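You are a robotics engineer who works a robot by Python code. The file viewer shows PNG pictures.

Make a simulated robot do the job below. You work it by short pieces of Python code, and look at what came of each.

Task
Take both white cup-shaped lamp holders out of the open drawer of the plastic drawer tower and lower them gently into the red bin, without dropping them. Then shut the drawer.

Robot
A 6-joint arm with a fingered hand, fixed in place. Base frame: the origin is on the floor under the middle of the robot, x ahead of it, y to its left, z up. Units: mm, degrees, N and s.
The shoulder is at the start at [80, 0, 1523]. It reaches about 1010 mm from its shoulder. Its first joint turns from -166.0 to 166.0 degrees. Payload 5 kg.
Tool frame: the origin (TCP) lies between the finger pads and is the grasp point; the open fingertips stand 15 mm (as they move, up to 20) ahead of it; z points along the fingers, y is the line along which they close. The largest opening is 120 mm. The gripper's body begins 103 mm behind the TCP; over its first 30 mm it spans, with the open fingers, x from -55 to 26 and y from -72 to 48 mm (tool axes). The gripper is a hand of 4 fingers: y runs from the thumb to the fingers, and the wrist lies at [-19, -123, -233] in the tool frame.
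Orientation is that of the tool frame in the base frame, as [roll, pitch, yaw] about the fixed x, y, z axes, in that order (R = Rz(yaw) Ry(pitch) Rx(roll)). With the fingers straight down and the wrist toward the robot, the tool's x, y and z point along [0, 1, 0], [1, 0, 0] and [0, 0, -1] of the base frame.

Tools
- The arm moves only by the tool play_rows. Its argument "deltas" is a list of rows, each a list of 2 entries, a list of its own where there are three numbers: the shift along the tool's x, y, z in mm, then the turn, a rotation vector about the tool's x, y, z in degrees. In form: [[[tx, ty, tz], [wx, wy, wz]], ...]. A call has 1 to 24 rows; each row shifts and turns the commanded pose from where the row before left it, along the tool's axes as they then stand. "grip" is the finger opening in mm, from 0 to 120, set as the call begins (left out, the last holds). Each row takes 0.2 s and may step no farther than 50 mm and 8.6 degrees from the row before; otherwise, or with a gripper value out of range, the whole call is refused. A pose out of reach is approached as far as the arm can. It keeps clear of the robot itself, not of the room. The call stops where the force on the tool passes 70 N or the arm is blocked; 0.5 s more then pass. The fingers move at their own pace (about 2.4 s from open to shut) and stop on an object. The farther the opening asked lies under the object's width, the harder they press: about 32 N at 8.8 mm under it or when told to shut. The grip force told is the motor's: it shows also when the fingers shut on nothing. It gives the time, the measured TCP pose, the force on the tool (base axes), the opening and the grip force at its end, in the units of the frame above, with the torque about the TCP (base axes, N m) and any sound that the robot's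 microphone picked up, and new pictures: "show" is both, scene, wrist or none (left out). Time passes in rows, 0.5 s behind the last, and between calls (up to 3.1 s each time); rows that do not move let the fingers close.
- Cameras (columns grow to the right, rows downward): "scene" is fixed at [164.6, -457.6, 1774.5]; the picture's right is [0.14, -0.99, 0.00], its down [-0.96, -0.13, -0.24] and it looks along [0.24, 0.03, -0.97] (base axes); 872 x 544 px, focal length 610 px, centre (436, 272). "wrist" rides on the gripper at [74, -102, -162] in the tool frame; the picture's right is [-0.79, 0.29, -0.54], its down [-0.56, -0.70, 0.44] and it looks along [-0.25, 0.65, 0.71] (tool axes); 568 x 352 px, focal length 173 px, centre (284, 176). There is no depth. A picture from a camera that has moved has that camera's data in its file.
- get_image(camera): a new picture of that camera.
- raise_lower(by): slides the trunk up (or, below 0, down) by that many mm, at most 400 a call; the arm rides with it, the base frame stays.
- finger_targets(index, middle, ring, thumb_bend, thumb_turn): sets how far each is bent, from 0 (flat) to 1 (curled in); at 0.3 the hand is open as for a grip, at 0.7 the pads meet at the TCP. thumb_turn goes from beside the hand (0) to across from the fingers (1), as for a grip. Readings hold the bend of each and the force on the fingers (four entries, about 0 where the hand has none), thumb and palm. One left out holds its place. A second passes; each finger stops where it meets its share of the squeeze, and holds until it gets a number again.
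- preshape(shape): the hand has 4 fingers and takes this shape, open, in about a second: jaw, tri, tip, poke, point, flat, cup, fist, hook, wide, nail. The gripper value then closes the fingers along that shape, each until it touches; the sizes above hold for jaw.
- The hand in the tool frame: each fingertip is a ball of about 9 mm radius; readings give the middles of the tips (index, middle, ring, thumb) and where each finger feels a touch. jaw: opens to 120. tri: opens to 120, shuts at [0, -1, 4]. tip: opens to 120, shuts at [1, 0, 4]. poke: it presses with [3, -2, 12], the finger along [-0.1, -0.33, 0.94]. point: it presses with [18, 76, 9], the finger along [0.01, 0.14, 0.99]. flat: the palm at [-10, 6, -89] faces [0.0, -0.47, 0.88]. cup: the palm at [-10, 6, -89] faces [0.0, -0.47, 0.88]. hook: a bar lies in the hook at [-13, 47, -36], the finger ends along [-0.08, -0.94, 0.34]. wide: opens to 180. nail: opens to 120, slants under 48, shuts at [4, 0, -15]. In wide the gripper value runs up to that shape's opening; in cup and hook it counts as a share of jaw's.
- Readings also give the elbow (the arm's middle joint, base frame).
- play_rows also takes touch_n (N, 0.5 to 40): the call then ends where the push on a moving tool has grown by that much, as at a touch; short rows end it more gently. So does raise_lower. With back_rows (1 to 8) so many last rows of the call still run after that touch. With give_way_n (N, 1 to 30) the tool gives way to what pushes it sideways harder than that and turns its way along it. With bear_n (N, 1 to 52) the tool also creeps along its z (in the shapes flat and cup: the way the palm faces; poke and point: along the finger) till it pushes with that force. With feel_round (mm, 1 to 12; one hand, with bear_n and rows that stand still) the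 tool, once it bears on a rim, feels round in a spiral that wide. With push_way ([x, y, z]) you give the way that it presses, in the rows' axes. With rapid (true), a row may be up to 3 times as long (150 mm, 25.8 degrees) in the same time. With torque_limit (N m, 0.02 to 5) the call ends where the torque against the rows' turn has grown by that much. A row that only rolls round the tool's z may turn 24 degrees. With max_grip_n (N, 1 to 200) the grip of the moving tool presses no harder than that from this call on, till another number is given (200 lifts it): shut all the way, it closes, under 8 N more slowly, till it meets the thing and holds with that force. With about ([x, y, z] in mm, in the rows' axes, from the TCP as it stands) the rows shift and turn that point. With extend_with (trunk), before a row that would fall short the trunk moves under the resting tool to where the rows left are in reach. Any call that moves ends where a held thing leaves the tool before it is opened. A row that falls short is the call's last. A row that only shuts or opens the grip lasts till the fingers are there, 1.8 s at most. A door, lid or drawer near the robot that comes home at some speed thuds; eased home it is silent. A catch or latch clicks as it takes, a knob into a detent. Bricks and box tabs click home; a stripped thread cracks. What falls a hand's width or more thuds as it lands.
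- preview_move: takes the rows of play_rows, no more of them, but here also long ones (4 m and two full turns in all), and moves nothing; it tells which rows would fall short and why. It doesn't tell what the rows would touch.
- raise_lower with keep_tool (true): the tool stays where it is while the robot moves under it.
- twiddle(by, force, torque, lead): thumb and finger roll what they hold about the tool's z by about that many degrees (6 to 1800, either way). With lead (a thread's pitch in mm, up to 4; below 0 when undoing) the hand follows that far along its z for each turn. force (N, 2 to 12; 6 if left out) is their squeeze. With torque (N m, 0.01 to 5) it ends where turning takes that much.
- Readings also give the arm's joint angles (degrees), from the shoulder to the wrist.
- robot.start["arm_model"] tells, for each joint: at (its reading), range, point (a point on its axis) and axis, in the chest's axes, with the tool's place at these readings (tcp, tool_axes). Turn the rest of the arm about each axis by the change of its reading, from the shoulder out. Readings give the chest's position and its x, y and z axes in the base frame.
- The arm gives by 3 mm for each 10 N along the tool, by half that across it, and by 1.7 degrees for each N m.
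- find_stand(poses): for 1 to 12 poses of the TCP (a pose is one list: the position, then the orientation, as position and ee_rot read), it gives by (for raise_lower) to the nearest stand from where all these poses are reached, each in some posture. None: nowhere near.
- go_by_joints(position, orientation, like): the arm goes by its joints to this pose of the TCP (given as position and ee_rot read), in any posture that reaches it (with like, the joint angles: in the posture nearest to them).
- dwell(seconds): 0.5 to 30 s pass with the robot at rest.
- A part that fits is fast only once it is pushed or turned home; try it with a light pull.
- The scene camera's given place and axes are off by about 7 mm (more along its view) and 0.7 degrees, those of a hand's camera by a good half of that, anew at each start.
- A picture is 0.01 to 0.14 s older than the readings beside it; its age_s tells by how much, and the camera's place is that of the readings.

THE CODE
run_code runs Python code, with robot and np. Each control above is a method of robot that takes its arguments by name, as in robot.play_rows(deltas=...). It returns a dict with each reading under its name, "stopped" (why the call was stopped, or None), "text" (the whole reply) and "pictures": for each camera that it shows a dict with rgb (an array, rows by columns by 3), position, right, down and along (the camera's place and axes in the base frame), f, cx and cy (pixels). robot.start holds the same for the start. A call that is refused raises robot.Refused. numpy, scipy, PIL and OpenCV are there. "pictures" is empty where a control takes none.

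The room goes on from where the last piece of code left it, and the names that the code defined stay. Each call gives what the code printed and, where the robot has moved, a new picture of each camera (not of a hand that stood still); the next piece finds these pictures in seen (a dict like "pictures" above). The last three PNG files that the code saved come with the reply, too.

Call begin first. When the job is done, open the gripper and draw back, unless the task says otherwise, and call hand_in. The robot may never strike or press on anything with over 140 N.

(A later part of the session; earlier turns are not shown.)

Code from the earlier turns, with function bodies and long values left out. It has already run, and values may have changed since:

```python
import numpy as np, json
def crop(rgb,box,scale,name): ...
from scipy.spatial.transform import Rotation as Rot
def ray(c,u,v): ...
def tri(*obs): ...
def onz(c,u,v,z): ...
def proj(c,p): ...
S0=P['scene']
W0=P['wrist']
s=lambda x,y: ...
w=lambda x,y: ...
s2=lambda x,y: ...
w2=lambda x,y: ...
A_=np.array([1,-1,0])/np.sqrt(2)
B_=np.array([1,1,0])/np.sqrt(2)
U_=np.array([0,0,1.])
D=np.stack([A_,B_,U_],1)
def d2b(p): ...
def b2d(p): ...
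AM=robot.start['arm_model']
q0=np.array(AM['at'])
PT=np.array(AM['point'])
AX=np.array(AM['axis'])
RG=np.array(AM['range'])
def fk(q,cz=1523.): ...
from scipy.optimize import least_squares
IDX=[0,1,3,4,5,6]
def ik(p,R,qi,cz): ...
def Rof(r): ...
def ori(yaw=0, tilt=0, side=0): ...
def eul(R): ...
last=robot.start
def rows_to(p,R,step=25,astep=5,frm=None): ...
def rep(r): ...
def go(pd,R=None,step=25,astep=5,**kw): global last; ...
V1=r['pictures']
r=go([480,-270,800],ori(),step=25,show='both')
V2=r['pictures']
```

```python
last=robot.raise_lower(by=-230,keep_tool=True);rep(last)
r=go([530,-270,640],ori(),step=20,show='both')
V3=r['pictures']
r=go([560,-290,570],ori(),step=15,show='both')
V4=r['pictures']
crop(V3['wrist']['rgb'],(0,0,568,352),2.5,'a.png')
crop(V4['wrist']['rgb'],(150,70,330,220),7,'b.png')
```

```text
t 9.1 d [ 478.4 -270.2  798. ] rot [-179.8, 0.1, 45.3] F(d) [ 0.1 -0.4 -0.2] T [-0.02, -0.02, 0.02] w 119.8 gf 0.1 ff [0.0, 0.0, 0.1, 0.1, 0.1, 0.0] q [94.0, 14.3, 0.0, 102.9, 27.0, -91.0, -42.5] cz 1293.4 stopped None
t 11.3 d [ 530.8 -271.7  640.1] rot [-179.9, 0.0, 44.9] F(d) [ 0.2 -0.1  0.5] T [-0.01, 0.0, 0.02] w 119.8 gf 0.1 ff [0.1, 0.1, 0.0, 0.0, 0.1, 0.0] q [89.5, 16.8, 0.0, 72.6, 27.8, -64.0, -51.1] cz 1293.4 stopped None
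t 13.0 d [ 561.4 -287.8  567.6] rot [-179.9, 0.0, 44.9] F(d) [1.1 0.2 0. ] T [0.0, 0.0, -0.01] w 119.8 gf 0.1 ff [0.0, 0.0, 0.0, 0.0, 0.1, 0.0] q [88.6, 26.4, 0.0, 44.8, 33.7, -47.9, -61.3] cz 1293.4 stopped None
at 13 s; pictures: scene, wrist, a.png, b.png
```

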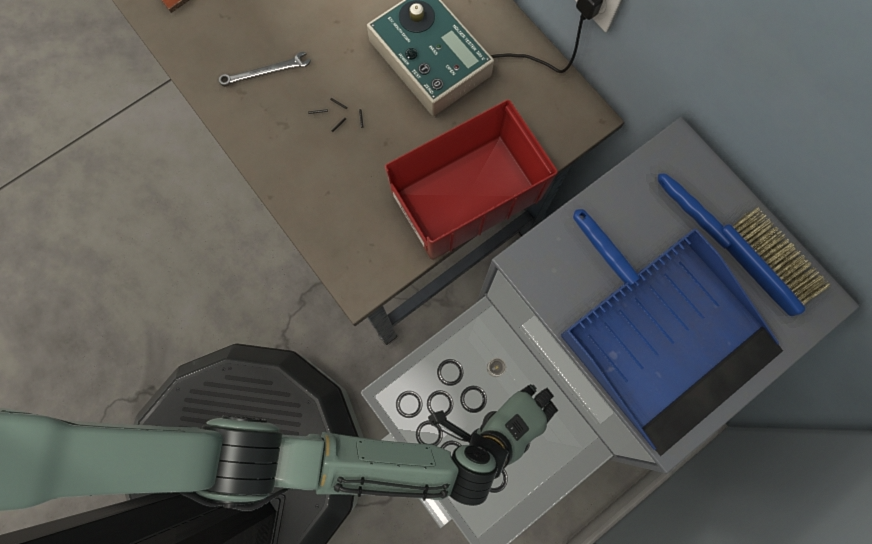

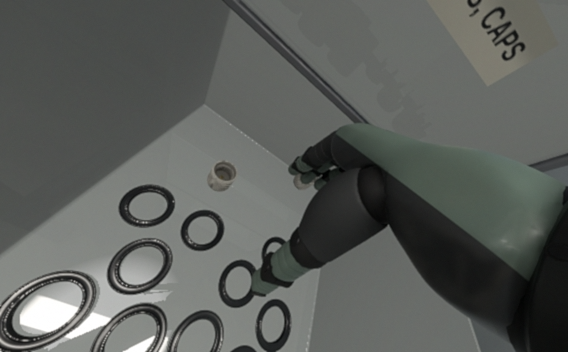

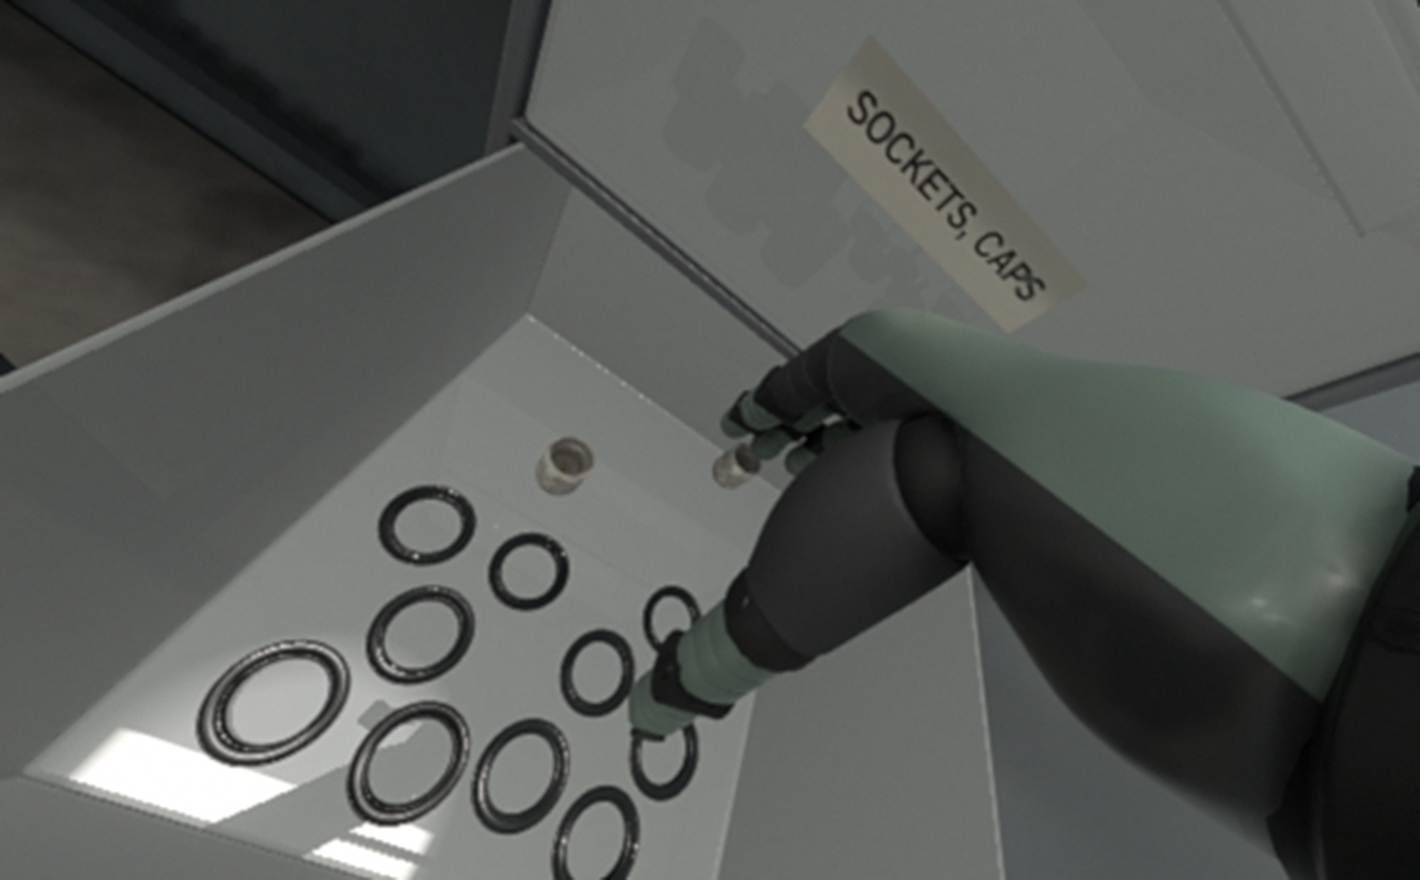

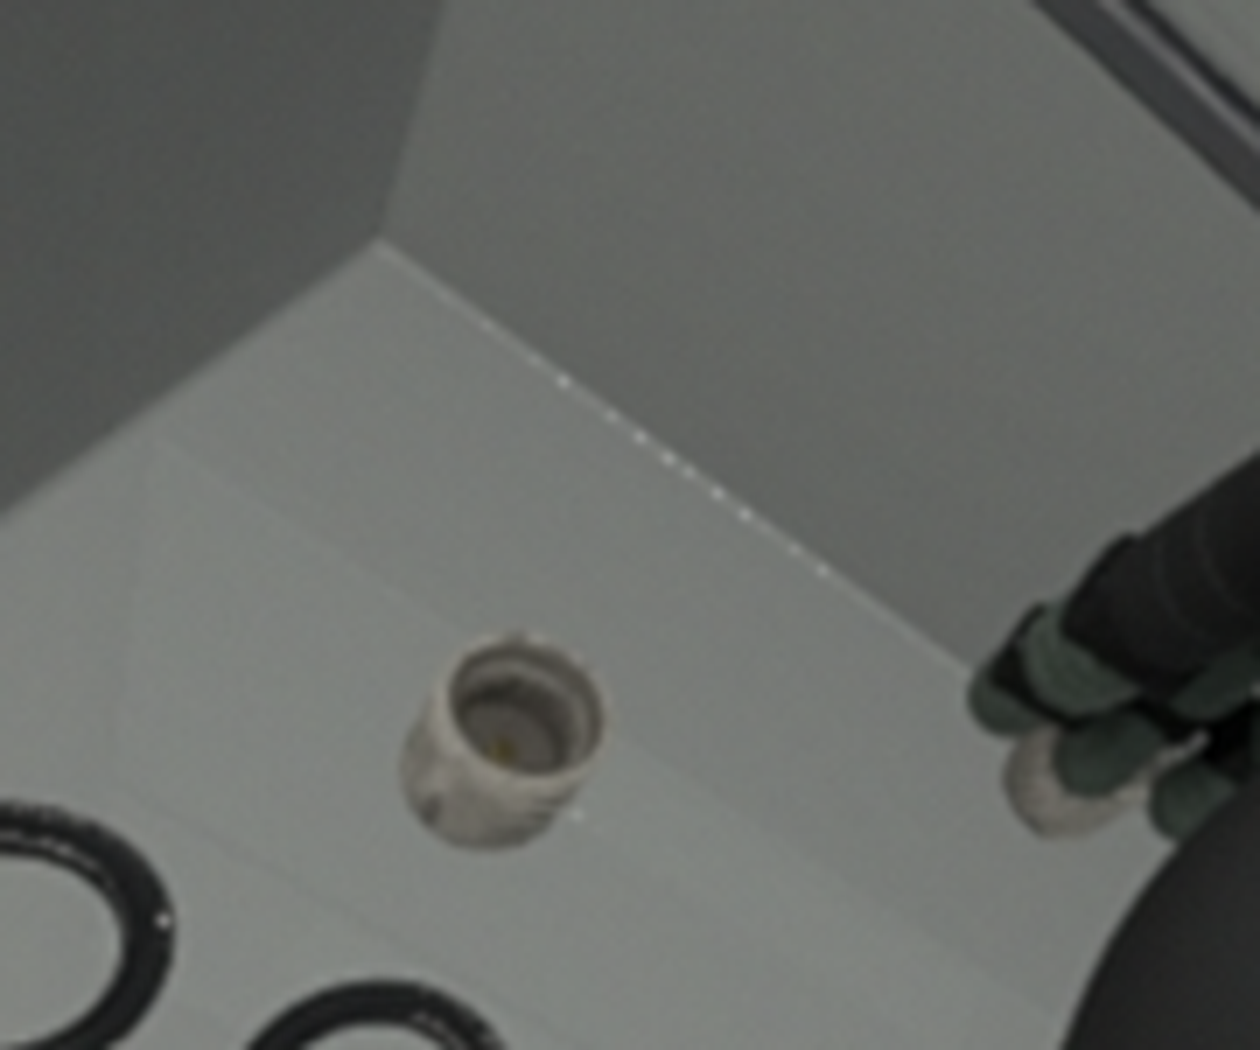

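```python
cams={'S':S0,'W0':W0,'V1':V1['wrist'],'V2':V2['wrist'],'V3':V3['wrist'],'V4':V4['wrist']}
k=lambda x,y:(x/2.5,y/2.5)
ss=lambda x,y:s(x,y)[1:]; ww=lambda x,y:w(x,y)[1:]; ss2=lambda x,y:s2(x,y)[1:]; ww2=lambda x,y:w2(x,y)[1:]
k4=lambda x,y:(150+x/7,70+y/7)
obs={
'A':dict(S=ss(441,448),W0=ww(387,439),V1=k(434,573),V2=k(456,526),V3=k(427,524),V4=(146,205.5)),
'B':dict(S=ss(534,556),W0=ww(419,529),V1=k(486,596),V2=k(524,558),V3=k(529,571),V4=(202.5,230)),
'F':dict(S=ss(401,574),W0=ww(320,495),V1=k(432,628),V2=k(454,597),V3=k(421,634)),
'E':dict(S=ss(571,726),W0=ww(396,643),V1=k(522,648),V2=k(570,627),V3=k(597,672)),
'C':dict(S=ss(708,723),W0=ww(491,683),V1=k(568,622),V2=k(626,595)),
'Dd':dict(S=ss(616,872),W0=ww(384,752),V1=k(557,689)),
'G':dict(S=ss(276,576),V1=k(370,657),V2=k(369,632)),
'fBL':dict(W0=ww(615,358),V2=k(525,366),V3=k(528,315),V4=k4(380,240)),
'fFL':dict(S=ss(140,548),V3=k(22,773),V2=k(250,662)),
'tFL':dict(S=ss(86,530),W0=ww(178,207),V1=k(233,672),V2=k(120,640)),
'tFR':dict(W0=ww(247,918),V1=k(628,825)),
'h1':dict(S=ss(625,430),W0=ww(525,467),V1=k(510,533),V2=k(552,480),V3=k(570,457),V4=k4(526,707)),
'h2':dict(W0=ww(708,622),V1=k(623,523),V2=k(686,477)),
'hL':dict(S=ss(157,722),W0=ww(155,353),V1=k(322,756),V2=k(281,791)),
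'hR':dict(S=ss(404,1072),W0=ww(230,680),V1=k(530,830)),
'binFL':dict(S=ss2(80,428),W0=ww2(524,395),V1=k(141,79)),
'binBL':dict(S=ss2(695,100),W0=ww2(765,495),V1=k(433,65)),
'binBR':dict(S=ss2(935,460),W0=ww2(812,625),V1=k(550,176)),
'binFR':dict(S=ss2(302,805),W0=ww2(562,530),V1=k(343,243)),
'binFRb':dict(S=ss2(310,893),V1=k(350,340),V2=k(340,120)),
'binBLin':dict(S=ss2(648,285),V1=k(427,176)),
'towFL':dict(S=ss2(615,900),W0=ww2(678,628),V1=k(499,271)),
'towBL':dict(S=(682,118),V1=k(670,145)),
'tab':dict(S=(355,323),W0=ww2(248,636),V1=k(148,507)),
'barL':dict(V2=k(515,289),V3=k(512,121)),
}
def corr(c,x):
    M=np.stack([c['right'],c['down'],c['along']],1)
    M2=M@Rot.from_rotvec(np.radians(x[3:6])).as_matrix()
    d=dict(c);d['position']=np.array(c['position'])+M@x[:3];d['right'],d['down'],d['along']=M2.T
    return d
names=list(obs)
p0=np.array([tri(*[(cams[c],*uv) for c,uv in obs[n].items()])[0] for n in names])
def res(x):
    cc={n:corr(c,x[:6] if n=='S' else x[6:12]) for n,c in cams.items()}
    out=[x[:3]/6,x[3:6]/.5,x[6:9]/3,x[9:12]/.3]
    for i,n in enumerate(names):
        for c,uv in obs[n].items(): out.append((proj(cc[c],x[12+3*i:15+3*i])-uv)/.5)
    return np.concatenate(out)
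sol=least_squares(res,np.r_[np.zeros(12),p0.ravel()],loss='soft_l1')
XS,XW=sol.x[:6],sol.x[6:12]
print(XS.round(2),XW.round(2),np.sqrt(np.mean(res(sol.x)**2)))
PTS={n:sol.x[12+3*i:15+3*i] for i,n in enumerate(names)}
for n in names: print(n,b2d(PTS[n]))
cW=lambda c:corr(c,XW); cS=lambda c:corr(c,XS)
```

```text
[ 1.018e+01  4.750e+00 -1.990e+00 -3.000e-01 -1.000e-02  4.400e-01] [ 4.23 -2.93  4.16 -0.44 -0.33 -0.13] 1.7037306847099554
A [ 528.7 -153.6  460.8]
B [ 533.1 -228.5  462.6]
F [ 471.2 -193.   458.8]
E [ 494.4 -307.9  461.4]
C [ 552.3 -349.8  459. ]
Dd [ 468.1 -378.3  461.9]
G [ 418.4 -153.3  461.7]
fBL [755.  -91.9 444.7]
fFL [370.8 -98.7 464.9]
tFL [366.9 -96.2 663.8]
tFR [ 366.9 -476.2  605.6]
h1 [ 607.2 -206.5  504.3]
h2 [ 722.  -349.1  488.5]
hL [ 341.2 -183.3  657.2]
hR [ 342.  -363.   654.2]
binFL [621.3 144.8 872. ]
binBL [849.1 116.8 870.1]
binBR [831.1 -27.1 866.8]
binFR [601.5   2.  871.8]
binFRb [603.7   5.8 752.8]
binBLin [842.6 112.8 749.8]
towFL [654.9 -80.8 885.2]
towBL [1041.3  -82.1  885.8]
tab [431.9  -2.7 739.2]
barL [660.5 -86.2 661.9]
at 13 s; pictures: none, as the robot has not moved
```

```python
def projd(c,p,k1,fs=0):
    q=np.array(p,float)-c['position'];z=q@c['along'];x=(q@c['right'])/z;y=(q@c['down'])/z
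    g=(1+k1*(x*x+y*y))*(1+fs)
    return np.array([c['cx']+c['f']*x*g,c['cy']+c['f']*y*g])
def res2(x,show=False):
    cc={n:corr(c,x[:6] if n=='S' else x[6:12]) for n,c in cams.items()}
    out=[x[:3]/6,x[3:6]/.5,x[6:9]/3,x[9:12]/.3,x[12:14]/.1,x[14:16]/.02]
    for i,n in enumerate(names):
        l=[]
        for c,uv in obs[n].items():
            e=projd(cc[c],x[16+3*i:19+3*i],x[12] if c=='S' else x[13],x[14] if c=='S' else x[15])-uv
            out.append(e/.5);l.append(f'{c}:{e.round(1)}')
        if show: print(n,b2d(x[16+3*i:19+3*i]),' '.join(l))
    return np.concatenate(out)
sol2=least_squares(res2,np.r_[np.zeros(16),p0.ravel()],loss='soft_l1')
np.set_printoptions(suppress=True)
print(sol2.x[:16].round(3),np.sqrt(np.mean(res2(sol2.x,True)**2)))
```

```text
A [ 527.2 -148.1  464.3] S:[ 0.1 -0.2] W0:[-0.1 -0.3] V1:[0.2 0.1] V2:[0.7 0.3] V3:[-0.5 -0.1] V4:[0.  0.1]
B [ 531.6 -223.7  466.7] S:[ 0.2 -0. ] W0:[ 0.1 -0.3] V1:[ 0.5 -0.2] V2:[0.6 0.2] V3:[-0.2 -0.4] V4:[-0.4  0.4]
F [ 469.1 -187.9  462.2] S:[-0.1  0. ] W0:[-0.1  0. ] V1:[ 0.1 -0. ] V2:[0.5 0.2] V3:[-0.3 -0.2]
E [ 492.8 -304.   463.9] S:[-0.1  0. ] W0:[-0.1 -0.1] V1:[ 0.1 -0.1] V2:[0.3 0.3] V3:[-0.2 -0.2]
C [ 551.3 -346.4  461.9] S:[-0.  -0.1] W0:[-0.1 -0.1] V1:[ 0.2 -0.4] V2:[-0.   0.4]
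Dd [ 466.2 -375.3  462.6] S:[-0.   0.1] W0:[-0.1 -0. ] V1:[-0.  -0.2]
G [ 415.  -148.   470.8] S:[-0.5 -0.1] V1:[-0.2 -0.2] V2:[0.7 0.2]
fBL [757.1 -84.6 447.3] W0:[0.1 0.3] V2:[0.7 0.8] V3:[-0.7 -1.7] V4:[0.  0.1]
fFL [367.2 -93.7 475.9] S:[-0.  -0.1] V3:[0.1 0.2] V2:[-0.1 -0.4]
tFL [363.3 -90.3 668.2] S:[ 0.1 -0.1] W0:[-0.2 -1. ] V1:[-0.5  0.9] V2:[ 0.3 -0.2]
tFR [ 362.5 -473.9  608.3] W0:[9.7 0.1] V1:[-0.4  0.2]
h1 [ 606.4 -201.5  508. ] S:[ 0.3 -0.1] W0:[ 0.2 -0.4] V1:[-0.   0.8] V2:[1.2 0.4] V3:[ 0.1 -0.3] V4:[-0.9  0. ]
h2 [ 722.8 -345.8  492.7] W0:[-0.2  0. ] V1:[-0.1 -0.4] V2:[0.2 0.2]
hL [ 337.4 -177.8  658.1] S:[-0.3  0.8] W0:[-0.3 -0.6] V1:[-0.2  0.3] V2:[ 0.2 -0.6]
hR [ 338.1 -359.6  656.2] S:[ 0.  -0.2] W0:[0.1 0.1] V1:[0.  0.2]
binFL [616.5 153.  881. ] S:[ 0. -0.] W0:[-0.7 -1.3] V1:[0.2 0. ]
binBL [846.7 124.8 880.5] S:[-0.2 -0.1] W0:[-0.4  0.3] V1:[ 0.5 -0.1]
binBR [829.7 -20.2 875.4] S:[-0.1 -0. ] W0:[-0.1  0.6] V1:[ 0.2 -0.2]
binFR [598.7   8.3 878.5] S:[1.3 0.3] W0:[-0.1  0.7] V1:[-1.1 -0.3]
binFRb [601.2  12.9 758.5] S:[-0.3 -0.2] V1:[-0.9  0.5] V2:[ 1.1 -0.1]
binBLin [842.2 121.9 757.2] S:[0.4 0.1] V1:[-0.8 -0.1]
towFL [652.1 -75.  892.7] S:[-0.2 -0.1] W0:[0.  0.1] V1:[0.2 0.1]
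towBL [1040.1  -75.1  897. ] S:[0. 0.] V1:[-0.1 -0. ]
tab [427.8   3.6 745.9] S:[0.  0.2] W0:[0.4 1.4] V1:[-0.2 -0.2]
barL [660.  -79.7 666.3] V2:[0.2 0. ] V3:[-0.1 -0. ]
[ 1.986  5.375 -0.518  0.02   0.089  0.252  0.837 -5.616  1.606 -0.22
  0.037 -0.123  0.005 -0.011 -0.016 -0.013] 1.6154668606480966
at 13 s; pictures: none, as the robot has not moved
```

```python
r=go([520,-270,720],ori(),step=20,grip=100)
r=go([360,-270,720],ori(),step=20)
r=go([360,-270,690],ori(),step=10)
r=robot.dwell(seconds=0.5);last=r;rep(r);print(r['fingertips'])
V5={c:robot.get_image(camera=c)['pictures'][c] for c in ('wrist','scene')}
crop(V5['wrist']['rgb'],(0,0,568,352),2.5,'a.png')
```

```text
t 15.0 d [ 520.6 -268.8  719.1] rot [179.5, 0.0, 45.3] F(d) [-0.5 -1.1  0.5] T [0.02, -0.02, 0.01] w 100.8 gf 0.2 ff [0.1, 0.0, 0.1, 0.0, 0.1, 0.0] q [90.5, 15.3, 0.0, 87.8, 26.6, -76.5, -45.9] cz 1293.4 stopped None
t 17.3 d [ 360.1 -270.7  721.2] rot [-179.9, 0.0, 44.8] F(d) [-0.1  0.1 -0.1] T [-0.01, -0.02, 0.0] w 100.8 gf 0.0 ff [0.0, 0.1, 0.0, 0.1, 0.0, 0.0] q [107.4, 2.2, 0.0, 105.3, 32.1, -88.5, -57.5] cz 1293.4 stopped None
t 18.5 d [ 358.6 -271.6  690.4] rot [-179.8, -0.2, 45.4] F(d) [ 1.1 -0.6  0.2] T [-0.01, 0.01, 0.01] w 100.8 gf 0.0 ff [0.1, 0.0, 0.1, 0.0, 0.1, 0.0] q [107.7, 1.8, 0.0, 100.6, 32.4, -84.7, -60.9] cz 1293.4 stopped None
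t 19.0 d [ 359.  -271.7  690.2] rot [-179.8, -0.2, 45.4] F(d) [ 0.6 -0.2 -0.3] T [0.03, 0.01, -0.02] w 100.8 gf 0.2 ff [0.0, 0.1, 0.0, 0.1, 0.1, 0.1] q [107.6, 1.9, 0.0, 100.5, 32.3, -84.6, -60.8] cz 1293.4 stopped None
[[8.3, 58.7, 4.7], [-13.2, 59.0, 5.3], [-36.0, 59.5, -0.1], [0.0, -60.4, 3.7]]
at 19 s; pictures: scene, wrist, a.png
```

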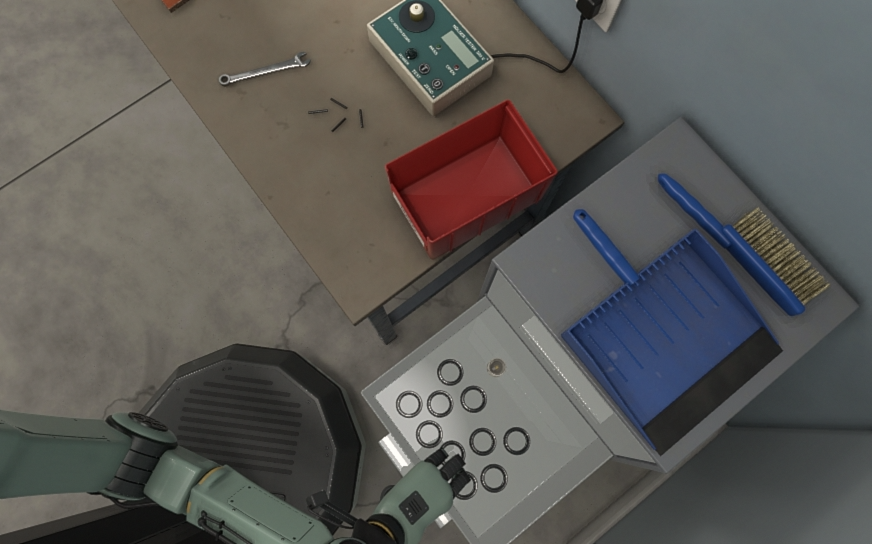

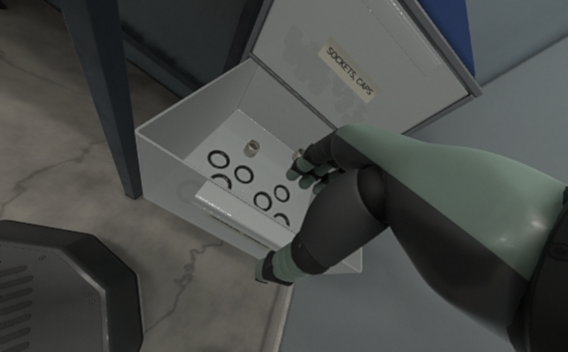

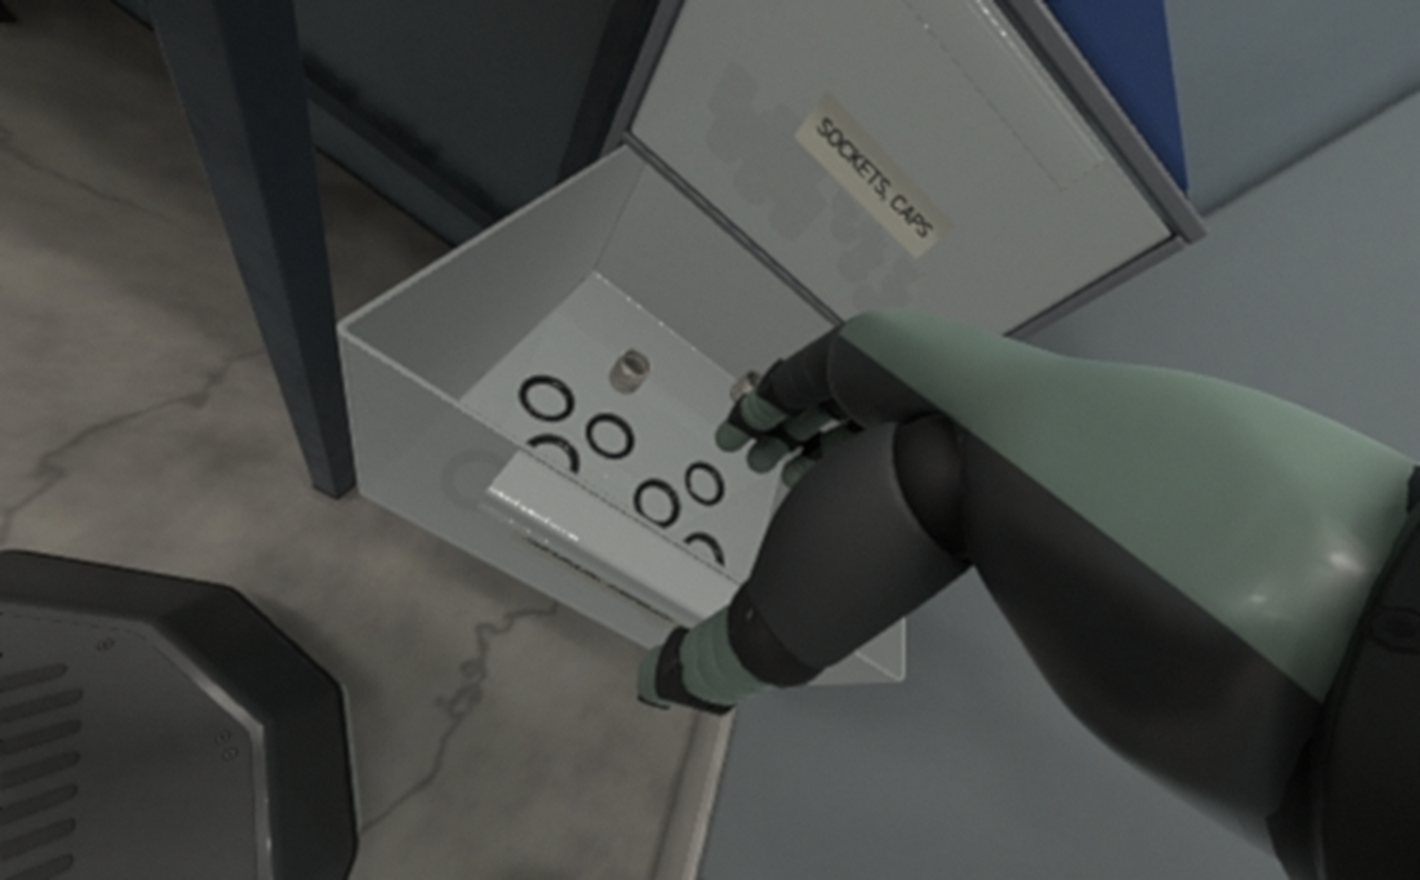

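```python
r=go([358,-262,632],ori(),step=6,touch_n=4)
r=go([300,-262,632],ori(),step=3,touch_n=3)
print(r['text'])
```

```text
t 21.9 d [ 358.3 -261.   632.4] rot [179.9, 0.1, 44.8] F(d) [-1.1 -0.1 -0.7] T [0.04, 0.01, -0.02] w 100.8 gf 0.2 ff [0.0, 0.0, 0.0, 0.0, 0.0, 0.0] q [107.2, 0.0, 0.0, 93.0, 33.2, -76.0, -65.4] cz 1293.4 stopped None
t 25.5 d [ 317.5 -261.3  632.4] rot [180.0, 0.1, 44.8] F(d) [-0.1  0.4 -0.4] T [0.0, 0.04, 0.0] w 100.8 gf 0.2 ff [0.1, 0.0, 0.0, 0.1, 0.0, 0.0] q [112.8, -2.3, 0.0, 95.4, 34.5, -79.2, -70.0] cz 1293.4 stopped stopped in row 15: the force on the tool changed by as much as was asked; the commanded pose now lies on the row's line, as far along as the tool got
t: 25.5
position: [39.7, -409.3, 632.4]
ee_rot: [180.0, 0.1, 44.8]
ft_force: [0.2, 0.3, -0.4]
wrist_torque: [0.0, 0.04, 0.0]
gripper_width: 100.8
gripper_force: 0.2
shape: jaw
bend: [0.36, 0.37, 0.36, 0.37, 0.98]
finger forces: [0.1, 0.0, 0.0, 0.1, 0.0, 0.0]
fingertips: [[8.3, 58.7, 4.7], [-13.2, 59.0, 5.3], [-36.0, 59.5, -0.1], [0.0, -60.4, 3.7]]
joint angles: [112.8, -2.3, 0.0, 95.4, 34.5, -79.2, -70.0]
elbow: [71.8, -22.6, 887.7]
joints allow a turn about the tool's z of: [170.0, -80.0]
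trunk travel left (down, up): [-573.0, 267.0]
chest position: [-0.8, -1.0, 1293.4]
chest axes: [[1.0, 0.0, -0.0001], [0.0, 1.0, 0.0002], [0.0001, -0.0002, 1.0]]
stopped in row 15: the force on the tool changed by as much as was asked; the commanded pose now lies on the row's line, as far along as the tool got
at 25 s; pictures: scene, wrist
```

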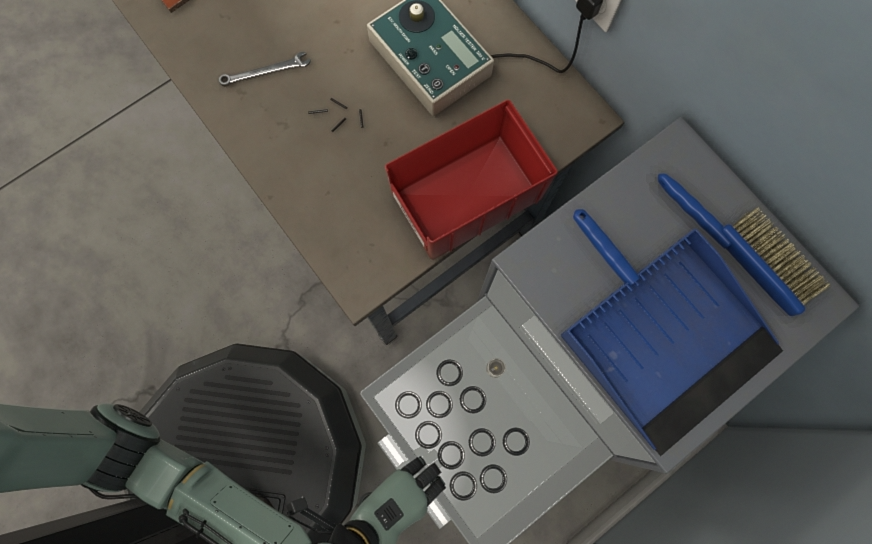

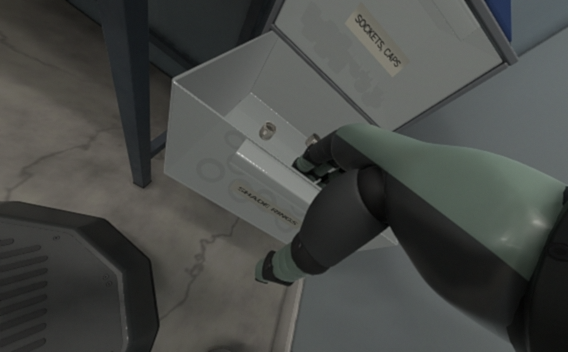

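```python
r=go([297,-262,632],ori(),step=2,touch_n=12,show='both')
crop(r['pictures']['scene']['rgb'],(340,260,680,544),3,'a.png')
```

```text
t 28.2 d [ 299.3 -262.1  632.2] rot [179.8, 0.2, 45.0] F(d) [10.2  0.1 -0.8] T [0.01, 0.07, 0.07] w 101.5 gf 0.0 ff [5.6, 2.7, 2.1, 0.0, 0.0, 0.1] q [115.6, -3.1, 0.0, 96.2, 35.2, -80.8, -72.6] cz 1295.0 stopped None
at 28 s; pictures: scene, wrist, a.png
```

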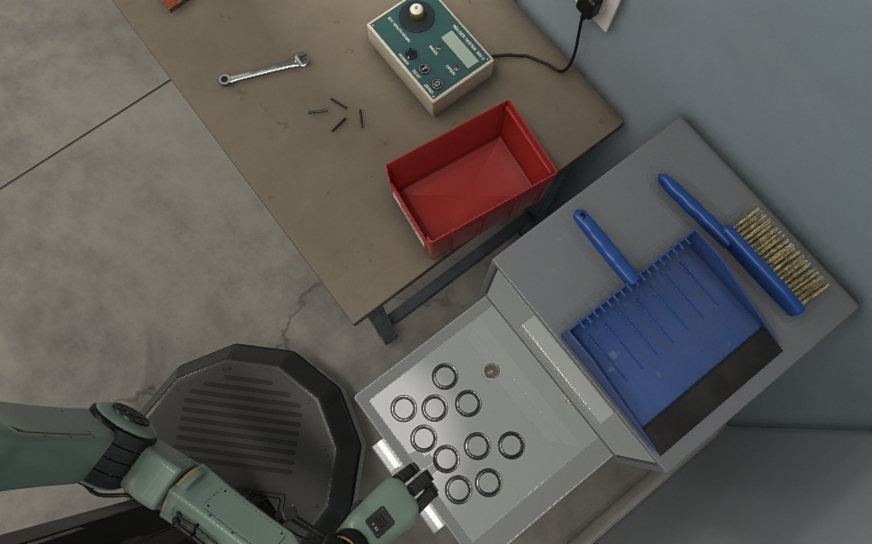

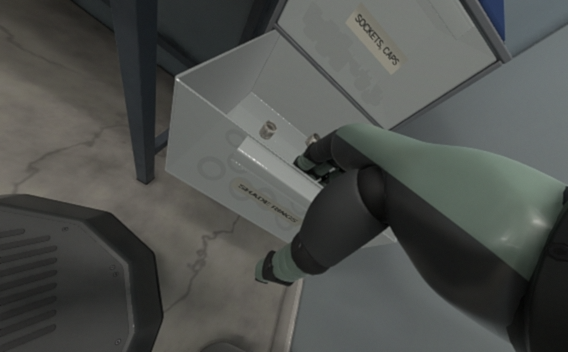

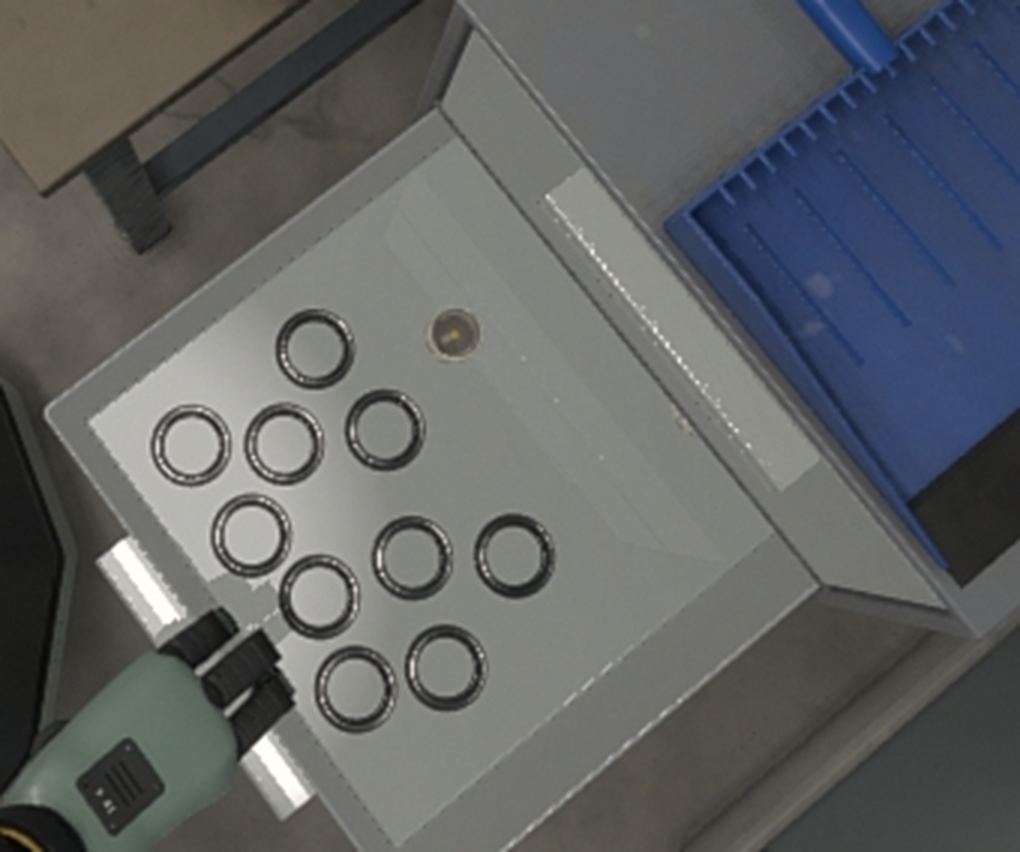

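```python
before=seen['scene']['rgb'].copy()
r=robot.play_rows(deltas=[[[0,-1,0],[0,0,0]]]*5,touch_n=6,show='scene');last=r;rep(r)
import cv2
def shift(a,b,box):
    x0,y0,x1,y1=box
    g=lambda im:cv2.cvtColor(im[y0:y1,x0:x1],cv2.COLOR_RGB2GRAY).astype(np.float32)
    return cv2.phaseCorrelate(g(a),g(b),cv2.createHanningWindow((x1-x0,y1-y0),cv2.CV_32F))
print(shift(S0['rgb'],before,(410,350,540,460)),shift(before,r['pictures']['scene']['rgb'],(410,350,540,460)))
print('tower',shift(S0['rgb'],r['pictures']['scene']['rgb'],(560,180,840,460)))
```

```text
t 29.4 d [ 301.9 -263.8  634. ] rot [180.0, 0.1, 45.4] F(d) [12.   0.1 -1.7] T [0.04, -0.03, 0.1] w 99.7 gf 0.1 ff [5.8, 3.6, 3.1, 0.1, 0.1, 0.1] q [115.2, -2.7, 0.0, 95.9, 35.1, -81.0, -72.4] cz 1295.0 stopped stopped in row 3: the force on the tool changed by as much as was asked; the commanded pose now lies on the row's line, as far along as the tool got
((-4.6657271766255946, 4.144520323782828), 0.9134111079463252) ((0.512676300101262, 0.00035185523159242393), 0.9974025822863166)
tower ((-0.018042179729093277, -0.012036108068855356), 0.9805246860156824)
at 29 s; pictures: scene, wrist
```

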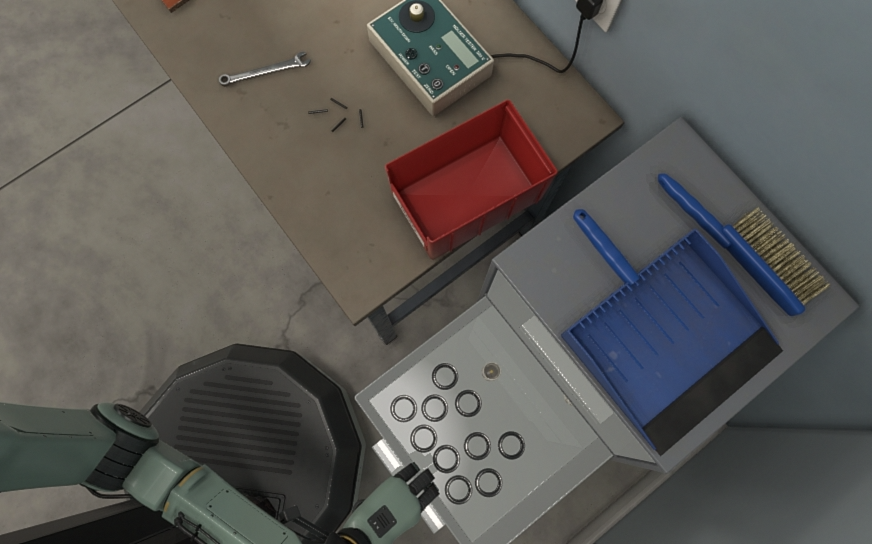

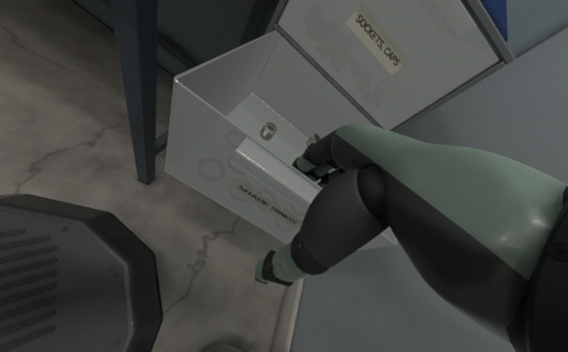

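```python
r=go([335,-262,634],ori(),step=8)
r=go([335,-262,720],ori(),step=15)
r=go([480,-240,720],ori(),step=20)
for sh in ('tip','tri'):
    last=robot.preshape(shape=sh);rep(last);print(sh,last['fingertips'],last['bend'])
    last=robot.play_rows(deltas=[[[0,0,0],[0,0,0]]],grip=62,show='both');rep(last);print(last['fingertips'],last['bend'])
    crop(last['pictures']['wrist']['rgb'],(200,80,440,320),4,sh+'.png')
crop(last['pictures']['scene']['rgb'],(340,300,600,544),4,'a.png')
```

```text
t 30.9 d [ 332.3 -263.3  632.5] rot [-179.8, 0.0, 44.8] F(d) [0.4 0.6 0.2] T [0.02, 0.05, 0.02] w 100.5 gf 0.1 ff [0.0, 0.0, 0.0, 0.0, 0.0, 0.1] q [110.5, -1.2, 0.0, 94.3, 33.8, -78.0, -68.0] cz 1294.2 stopped None
t 32.5 d [ 335.7 -262.8  720.3] rot [-179.8, 0.1, 44.8] F(d) [-0.3  0.6 -0.5] T [0.0, 0.0, 0.0] w 100.6 gf 0.0 ff [0.0, 0.1, 0.1, 0.0, 0.0, 0.0] q [110.2, -0.4, 0.0, 108.2, 32.8, -90.0, -59.6] cz 1294.2 stopped None
t 34.6 d [ 479.9 -235.4  719.3] rot [179.8, 0.0, 45.2] F(d) [ 0.6 -0.4  0. ] T [0.01, 0.04, -0.01] w 100.6 gf 0.0 ff [0.0, 0.0, 0.0, 0.0, 0.0, 0.0] q [91.3, 8.0, 0.0, 97.8, 26.6, -79.5, -45.2] cz 1294.2 stopped None
t 35.5 d [ 479.5 -235.7  719.5] rot [179.6, -0.1, 45.2] F(d) [-0.1 -0.8  0.3] T [0.02, 0.02, -0.01] w 111.4 gf 0.0 ff [0.0, 0.0, 0.0, 0.0, 0.0, 0.1] q [91.4, 7.9, 0.0, 97.9, 26.7, -79.4, -45.3] cz 1294.2 stopped None
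tip [[1.0, 65.9, 4.2], [-11.9, -3.9, -50.9], [-32.8, -9.5, -59.6], [-0.3, -68.8, 1.8]] [0.31, 0.9, 0.92, 0.33, 0.97]
t 37.5 d [ 479.5 -235.7  719.4] rot [179.7, -0.1, 45.2] F(d) [-0.8  0.6 -0.1] T [-0.01, 0.0, -0.03] w 60.8 gf 0.0 ff [0.1, 0.0, 0.1, 0.0, 0.0, 0.1] q [91.4, 8.0, 0.0, 97.9, 26.7, -79.4, -45.3] cz 1294.2 stopped None
[[-1.3, 40.3, 5.6], [-12.3, -4.6, -56.0], [-33.1, -7.9, -65.9], [-1.0, -41.4, 3.1]] [0.48, 0.93, 0.95, 0.51, 1.0]
t 38.4 d [ 479.6 -235.6  719.4] rot [179.7, -0.1, 45.2] F(d) [0.7 0.4 0.5] T [-0.02, -0.01, -0.03] w 110.3 gf 0.1 ff [0.0, 0.0, 0.1, 0.0, 0.1, 0.0] q [91.4, 8.0, 0.0, 97.8, 26.7, -79.4, -45.3] cz 1294.2 stopped None
tri [[11.1, 67.3, 4.3], [-11.5, 61.2, 5.4], [-33.1, -7.9, -65.9], [-0.8, -69.3, 2.4]] [0.31, 0.35, 0.95, 0.34, 0.98]
t 40.2 d [ 479.5 -235.7  719.4] rot [179.7, -0.1, 45.2] F(d) [ 0.1 -0.4 -0.2] T [0.01, 0.0, 0.0] w 61.9 gf 0.0 ff [0.0, 0.1, 0.0, 0.1, 0.0, 0.1] q [91.4, 8.0, 0.0, 97.9, 26.7, -79.4, -45.3] cz 1294.2 stopped None
[[11.4, 40.0, 4.9], [-11.8, 39.7, 3.9], [-32.9, -7.8, -65.4], [-0.2, -41.2, 4.1]] [0.49, 0.5, 0.95, 0.49, 1.0]
at 40 s; pictures: scene, wrist, tip.png, tri.png, a.png
```

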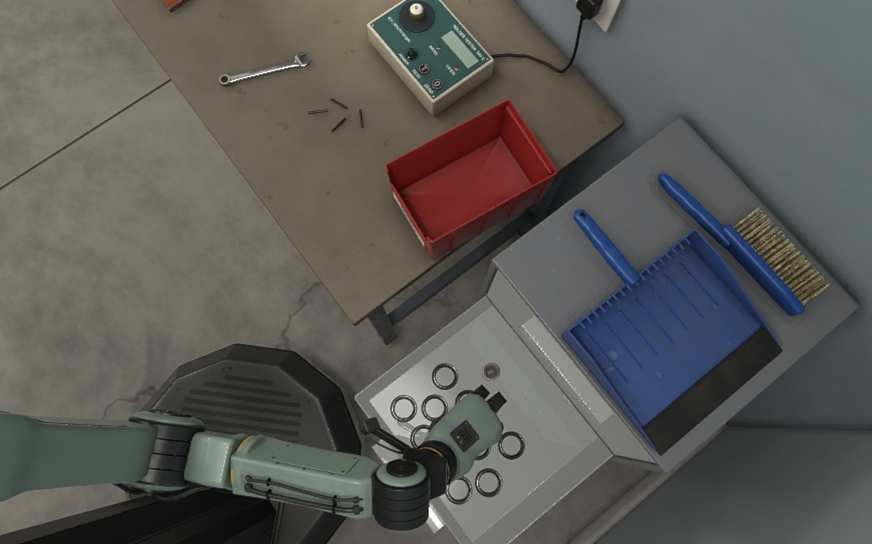

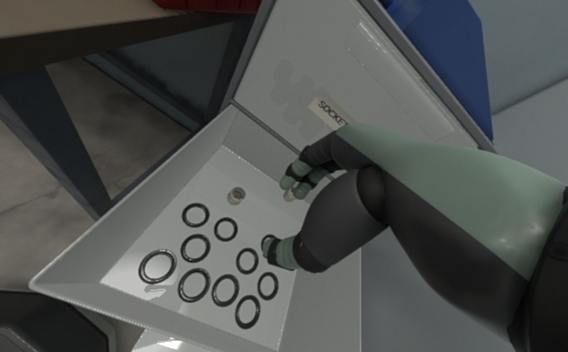

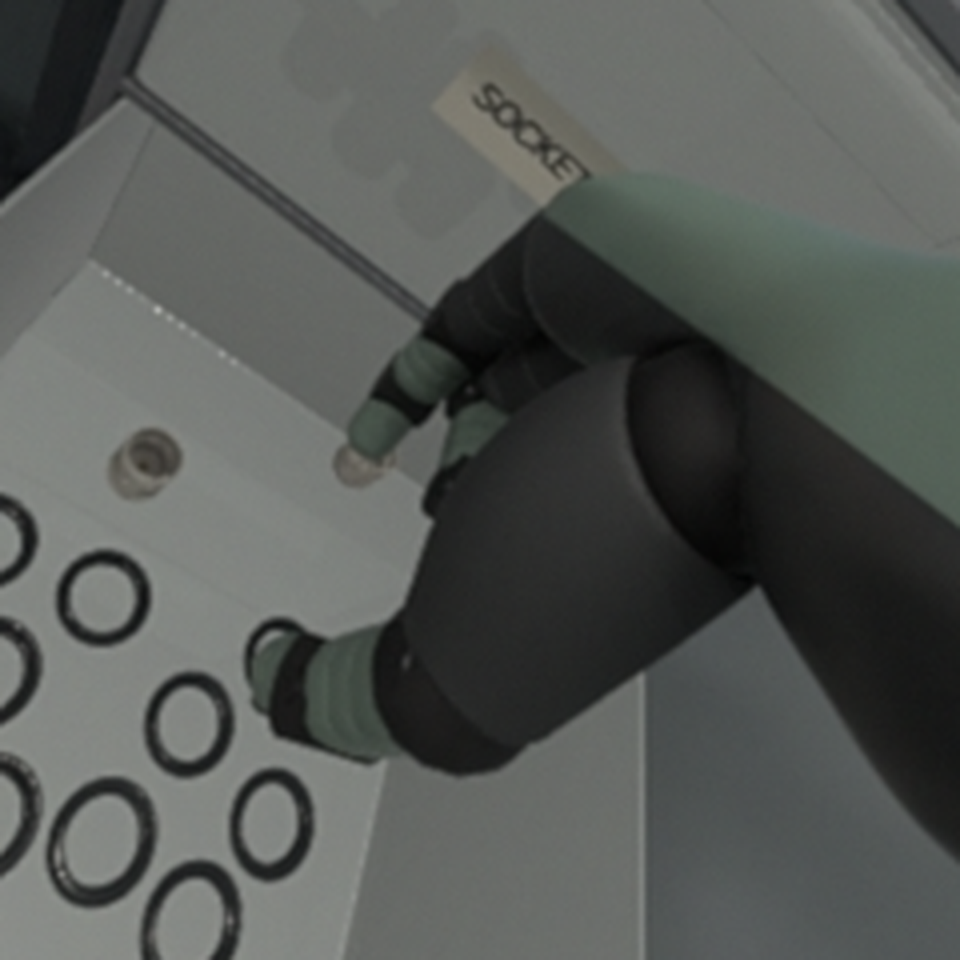

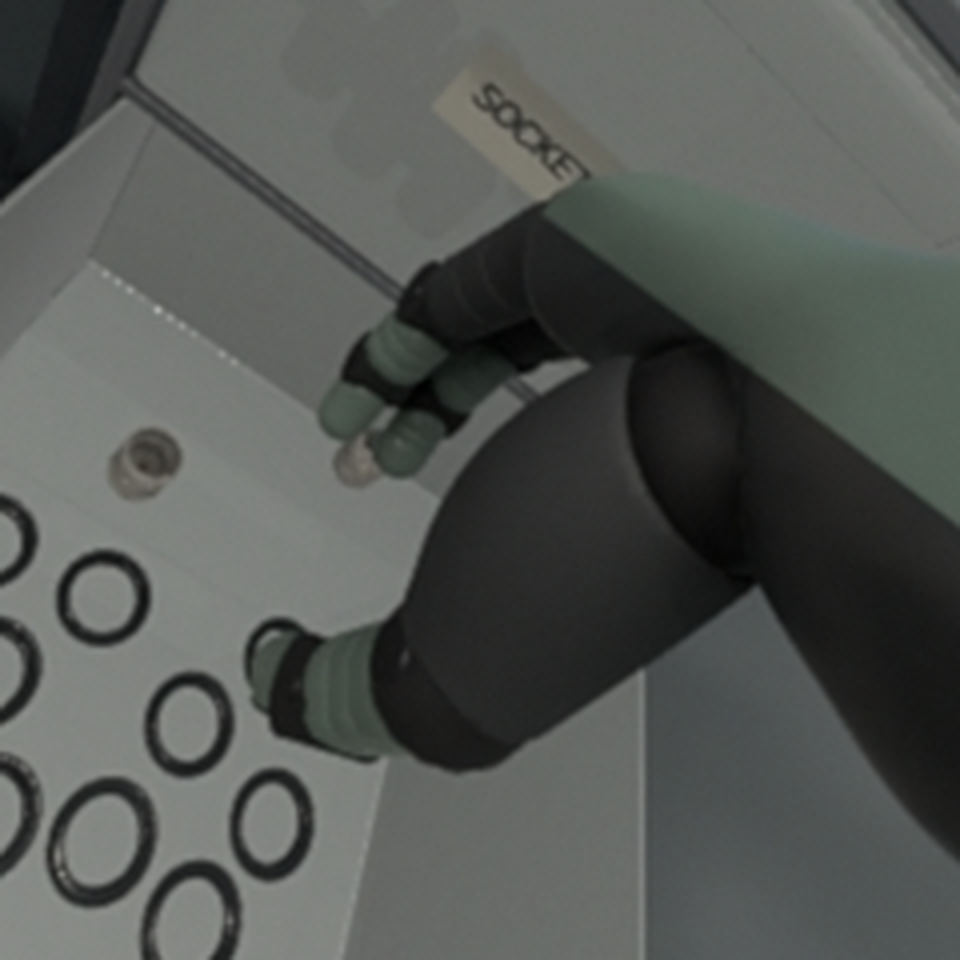

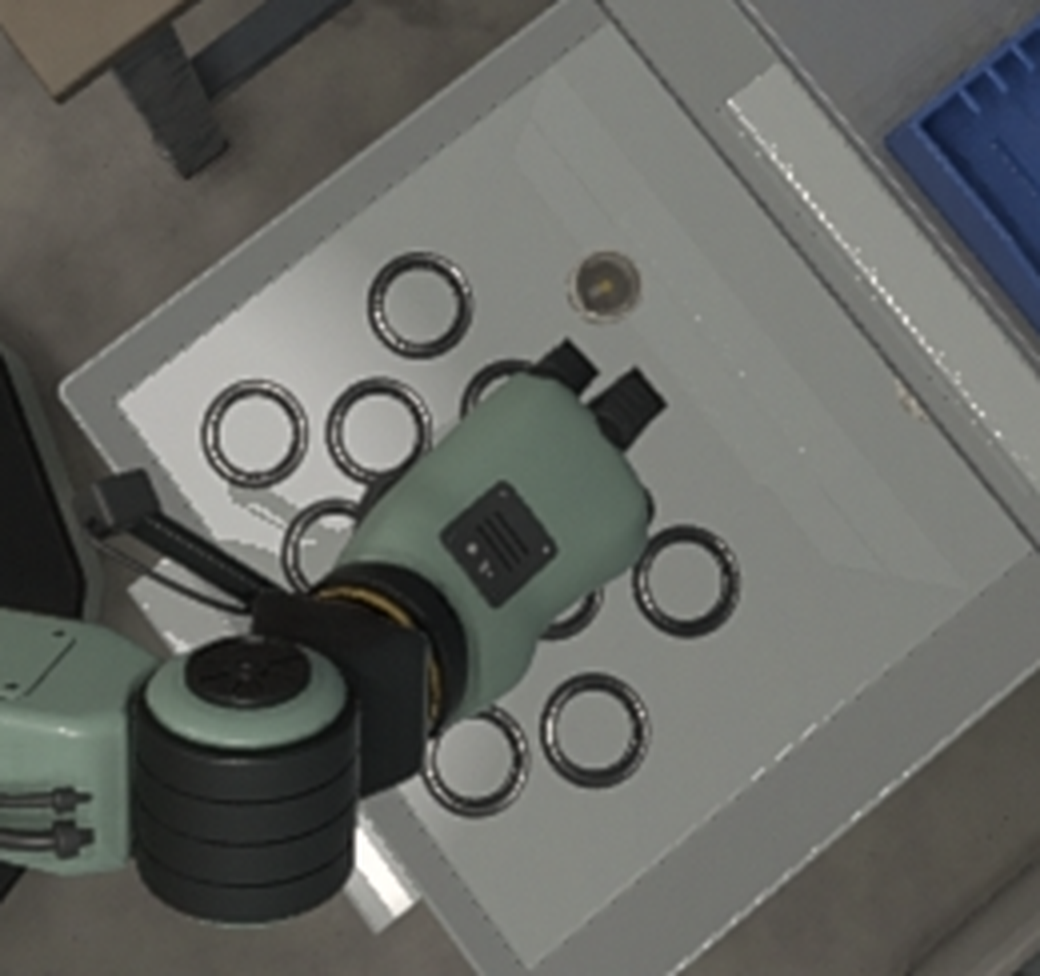

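```python
EST=[np.array(last['position'],float),Rof(last)]
def sync(r,p=None,R=None,g=0.35):
    global EST,last
    last=r
    pm,Rm=np.array(r['position'],float),Rof(r)
    if p is None or np.linalg.norm(pm-p)>7: EST=[pm,Rm];return
    EST=[p+g*(pm-p),R@Rot.from_rotvec(g*Rot.from_matrix(R.T@Rm).as_rotvec()).as_matrix()]
def go(pd,R=None,step=25,astep=5,quiet=False,**kw):
    R=EST[1] if R is None else R
    p=d2b(pd)
    rows=rows_to(p,R,step,astep,frm=EST)
    show=kw.pop('show',None)
    for i in range(0,len(rows),24):
        k2=dict(kw)
        if show and i+24>=len(rows): k2['show']=show
        r=robot.play_rows(deltas=rows[i:i+24],**k2)
        if r['stopped']: break
    if r['stopped']: sync(r)
    else: sync(r,p,R)
    if not quiet: rep(r)
    return r
def snap():
    r=robot.dwell(seconds=0.5)
    c=robot.get_image(camera='wrist')['pictures']['wrist']
    return c
VW=[]
go([560,-290,590],ori(),step=15);VW.append(snap())
go([590,-290,520],ori(),step=12);VW.append(snap())
r=go([590,-290,450],ori(),step=2.5,touch_n=2.5)
print(r['fingertips'])
VW.append(snap())
for i,c in enumerate(VW): crop(c['rgb'],(100,30,400,280),4,f'v{i}.png')
```

```text
t 42.9 d [ 559.7 -290.7  590.2] rot [-179.8, 0.1, 44.8] F(d) [-0.2 -0.5  0.4] T [0.02, -0.02, 0.0] w 62.0 gf 0.1 ff [0.0, 0.0, 0.0, 0.1, 0.0, 0.1] q [88.9, 25.1, 0.0, 51.3, 31.4, -52.5, -57.9] cz 1294.2 stopped None
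t 44.9 d [ 579.8 -291.8  542.7] rot [-179.8, 0.2, 44.7] F(d) [ 0.   0.6 -0.4] T [-0.01, -0.01, -0.02] w 62.0 gf 0.0 ff [0.0, 0.1, 0.0, 0.1, 0.0, 0.0] q [87.4, 40.4, 0.0, 13.1, 46.7, -33.4, -77.6] cz 1294.3 stopped None
t 46.8 d [ 577.7 -290.5  539.8] rot [-179.8, 0.2, 44.7] F(d) [-0.6  0.9  0. ] T [0.0, 0.04, -0.01] w 62.0 gf 0.1 ff [0.1, 0.0, 0.0, 0.1, 0.1, 0.0] q [87.5, 39.8, 0.0, 14.0, 46.4, -33.7, -77.2] cz 1294.3 stopped None
[[11.4, 40.0, 4.9], [-11.8, 39.7, 3.9], [-32.9, -7.8, -65.4], [-0.2, -41.2, 4.1]]
at 47 s; pictures: scene, wrist, v0.png, v1.png, v2.png
```

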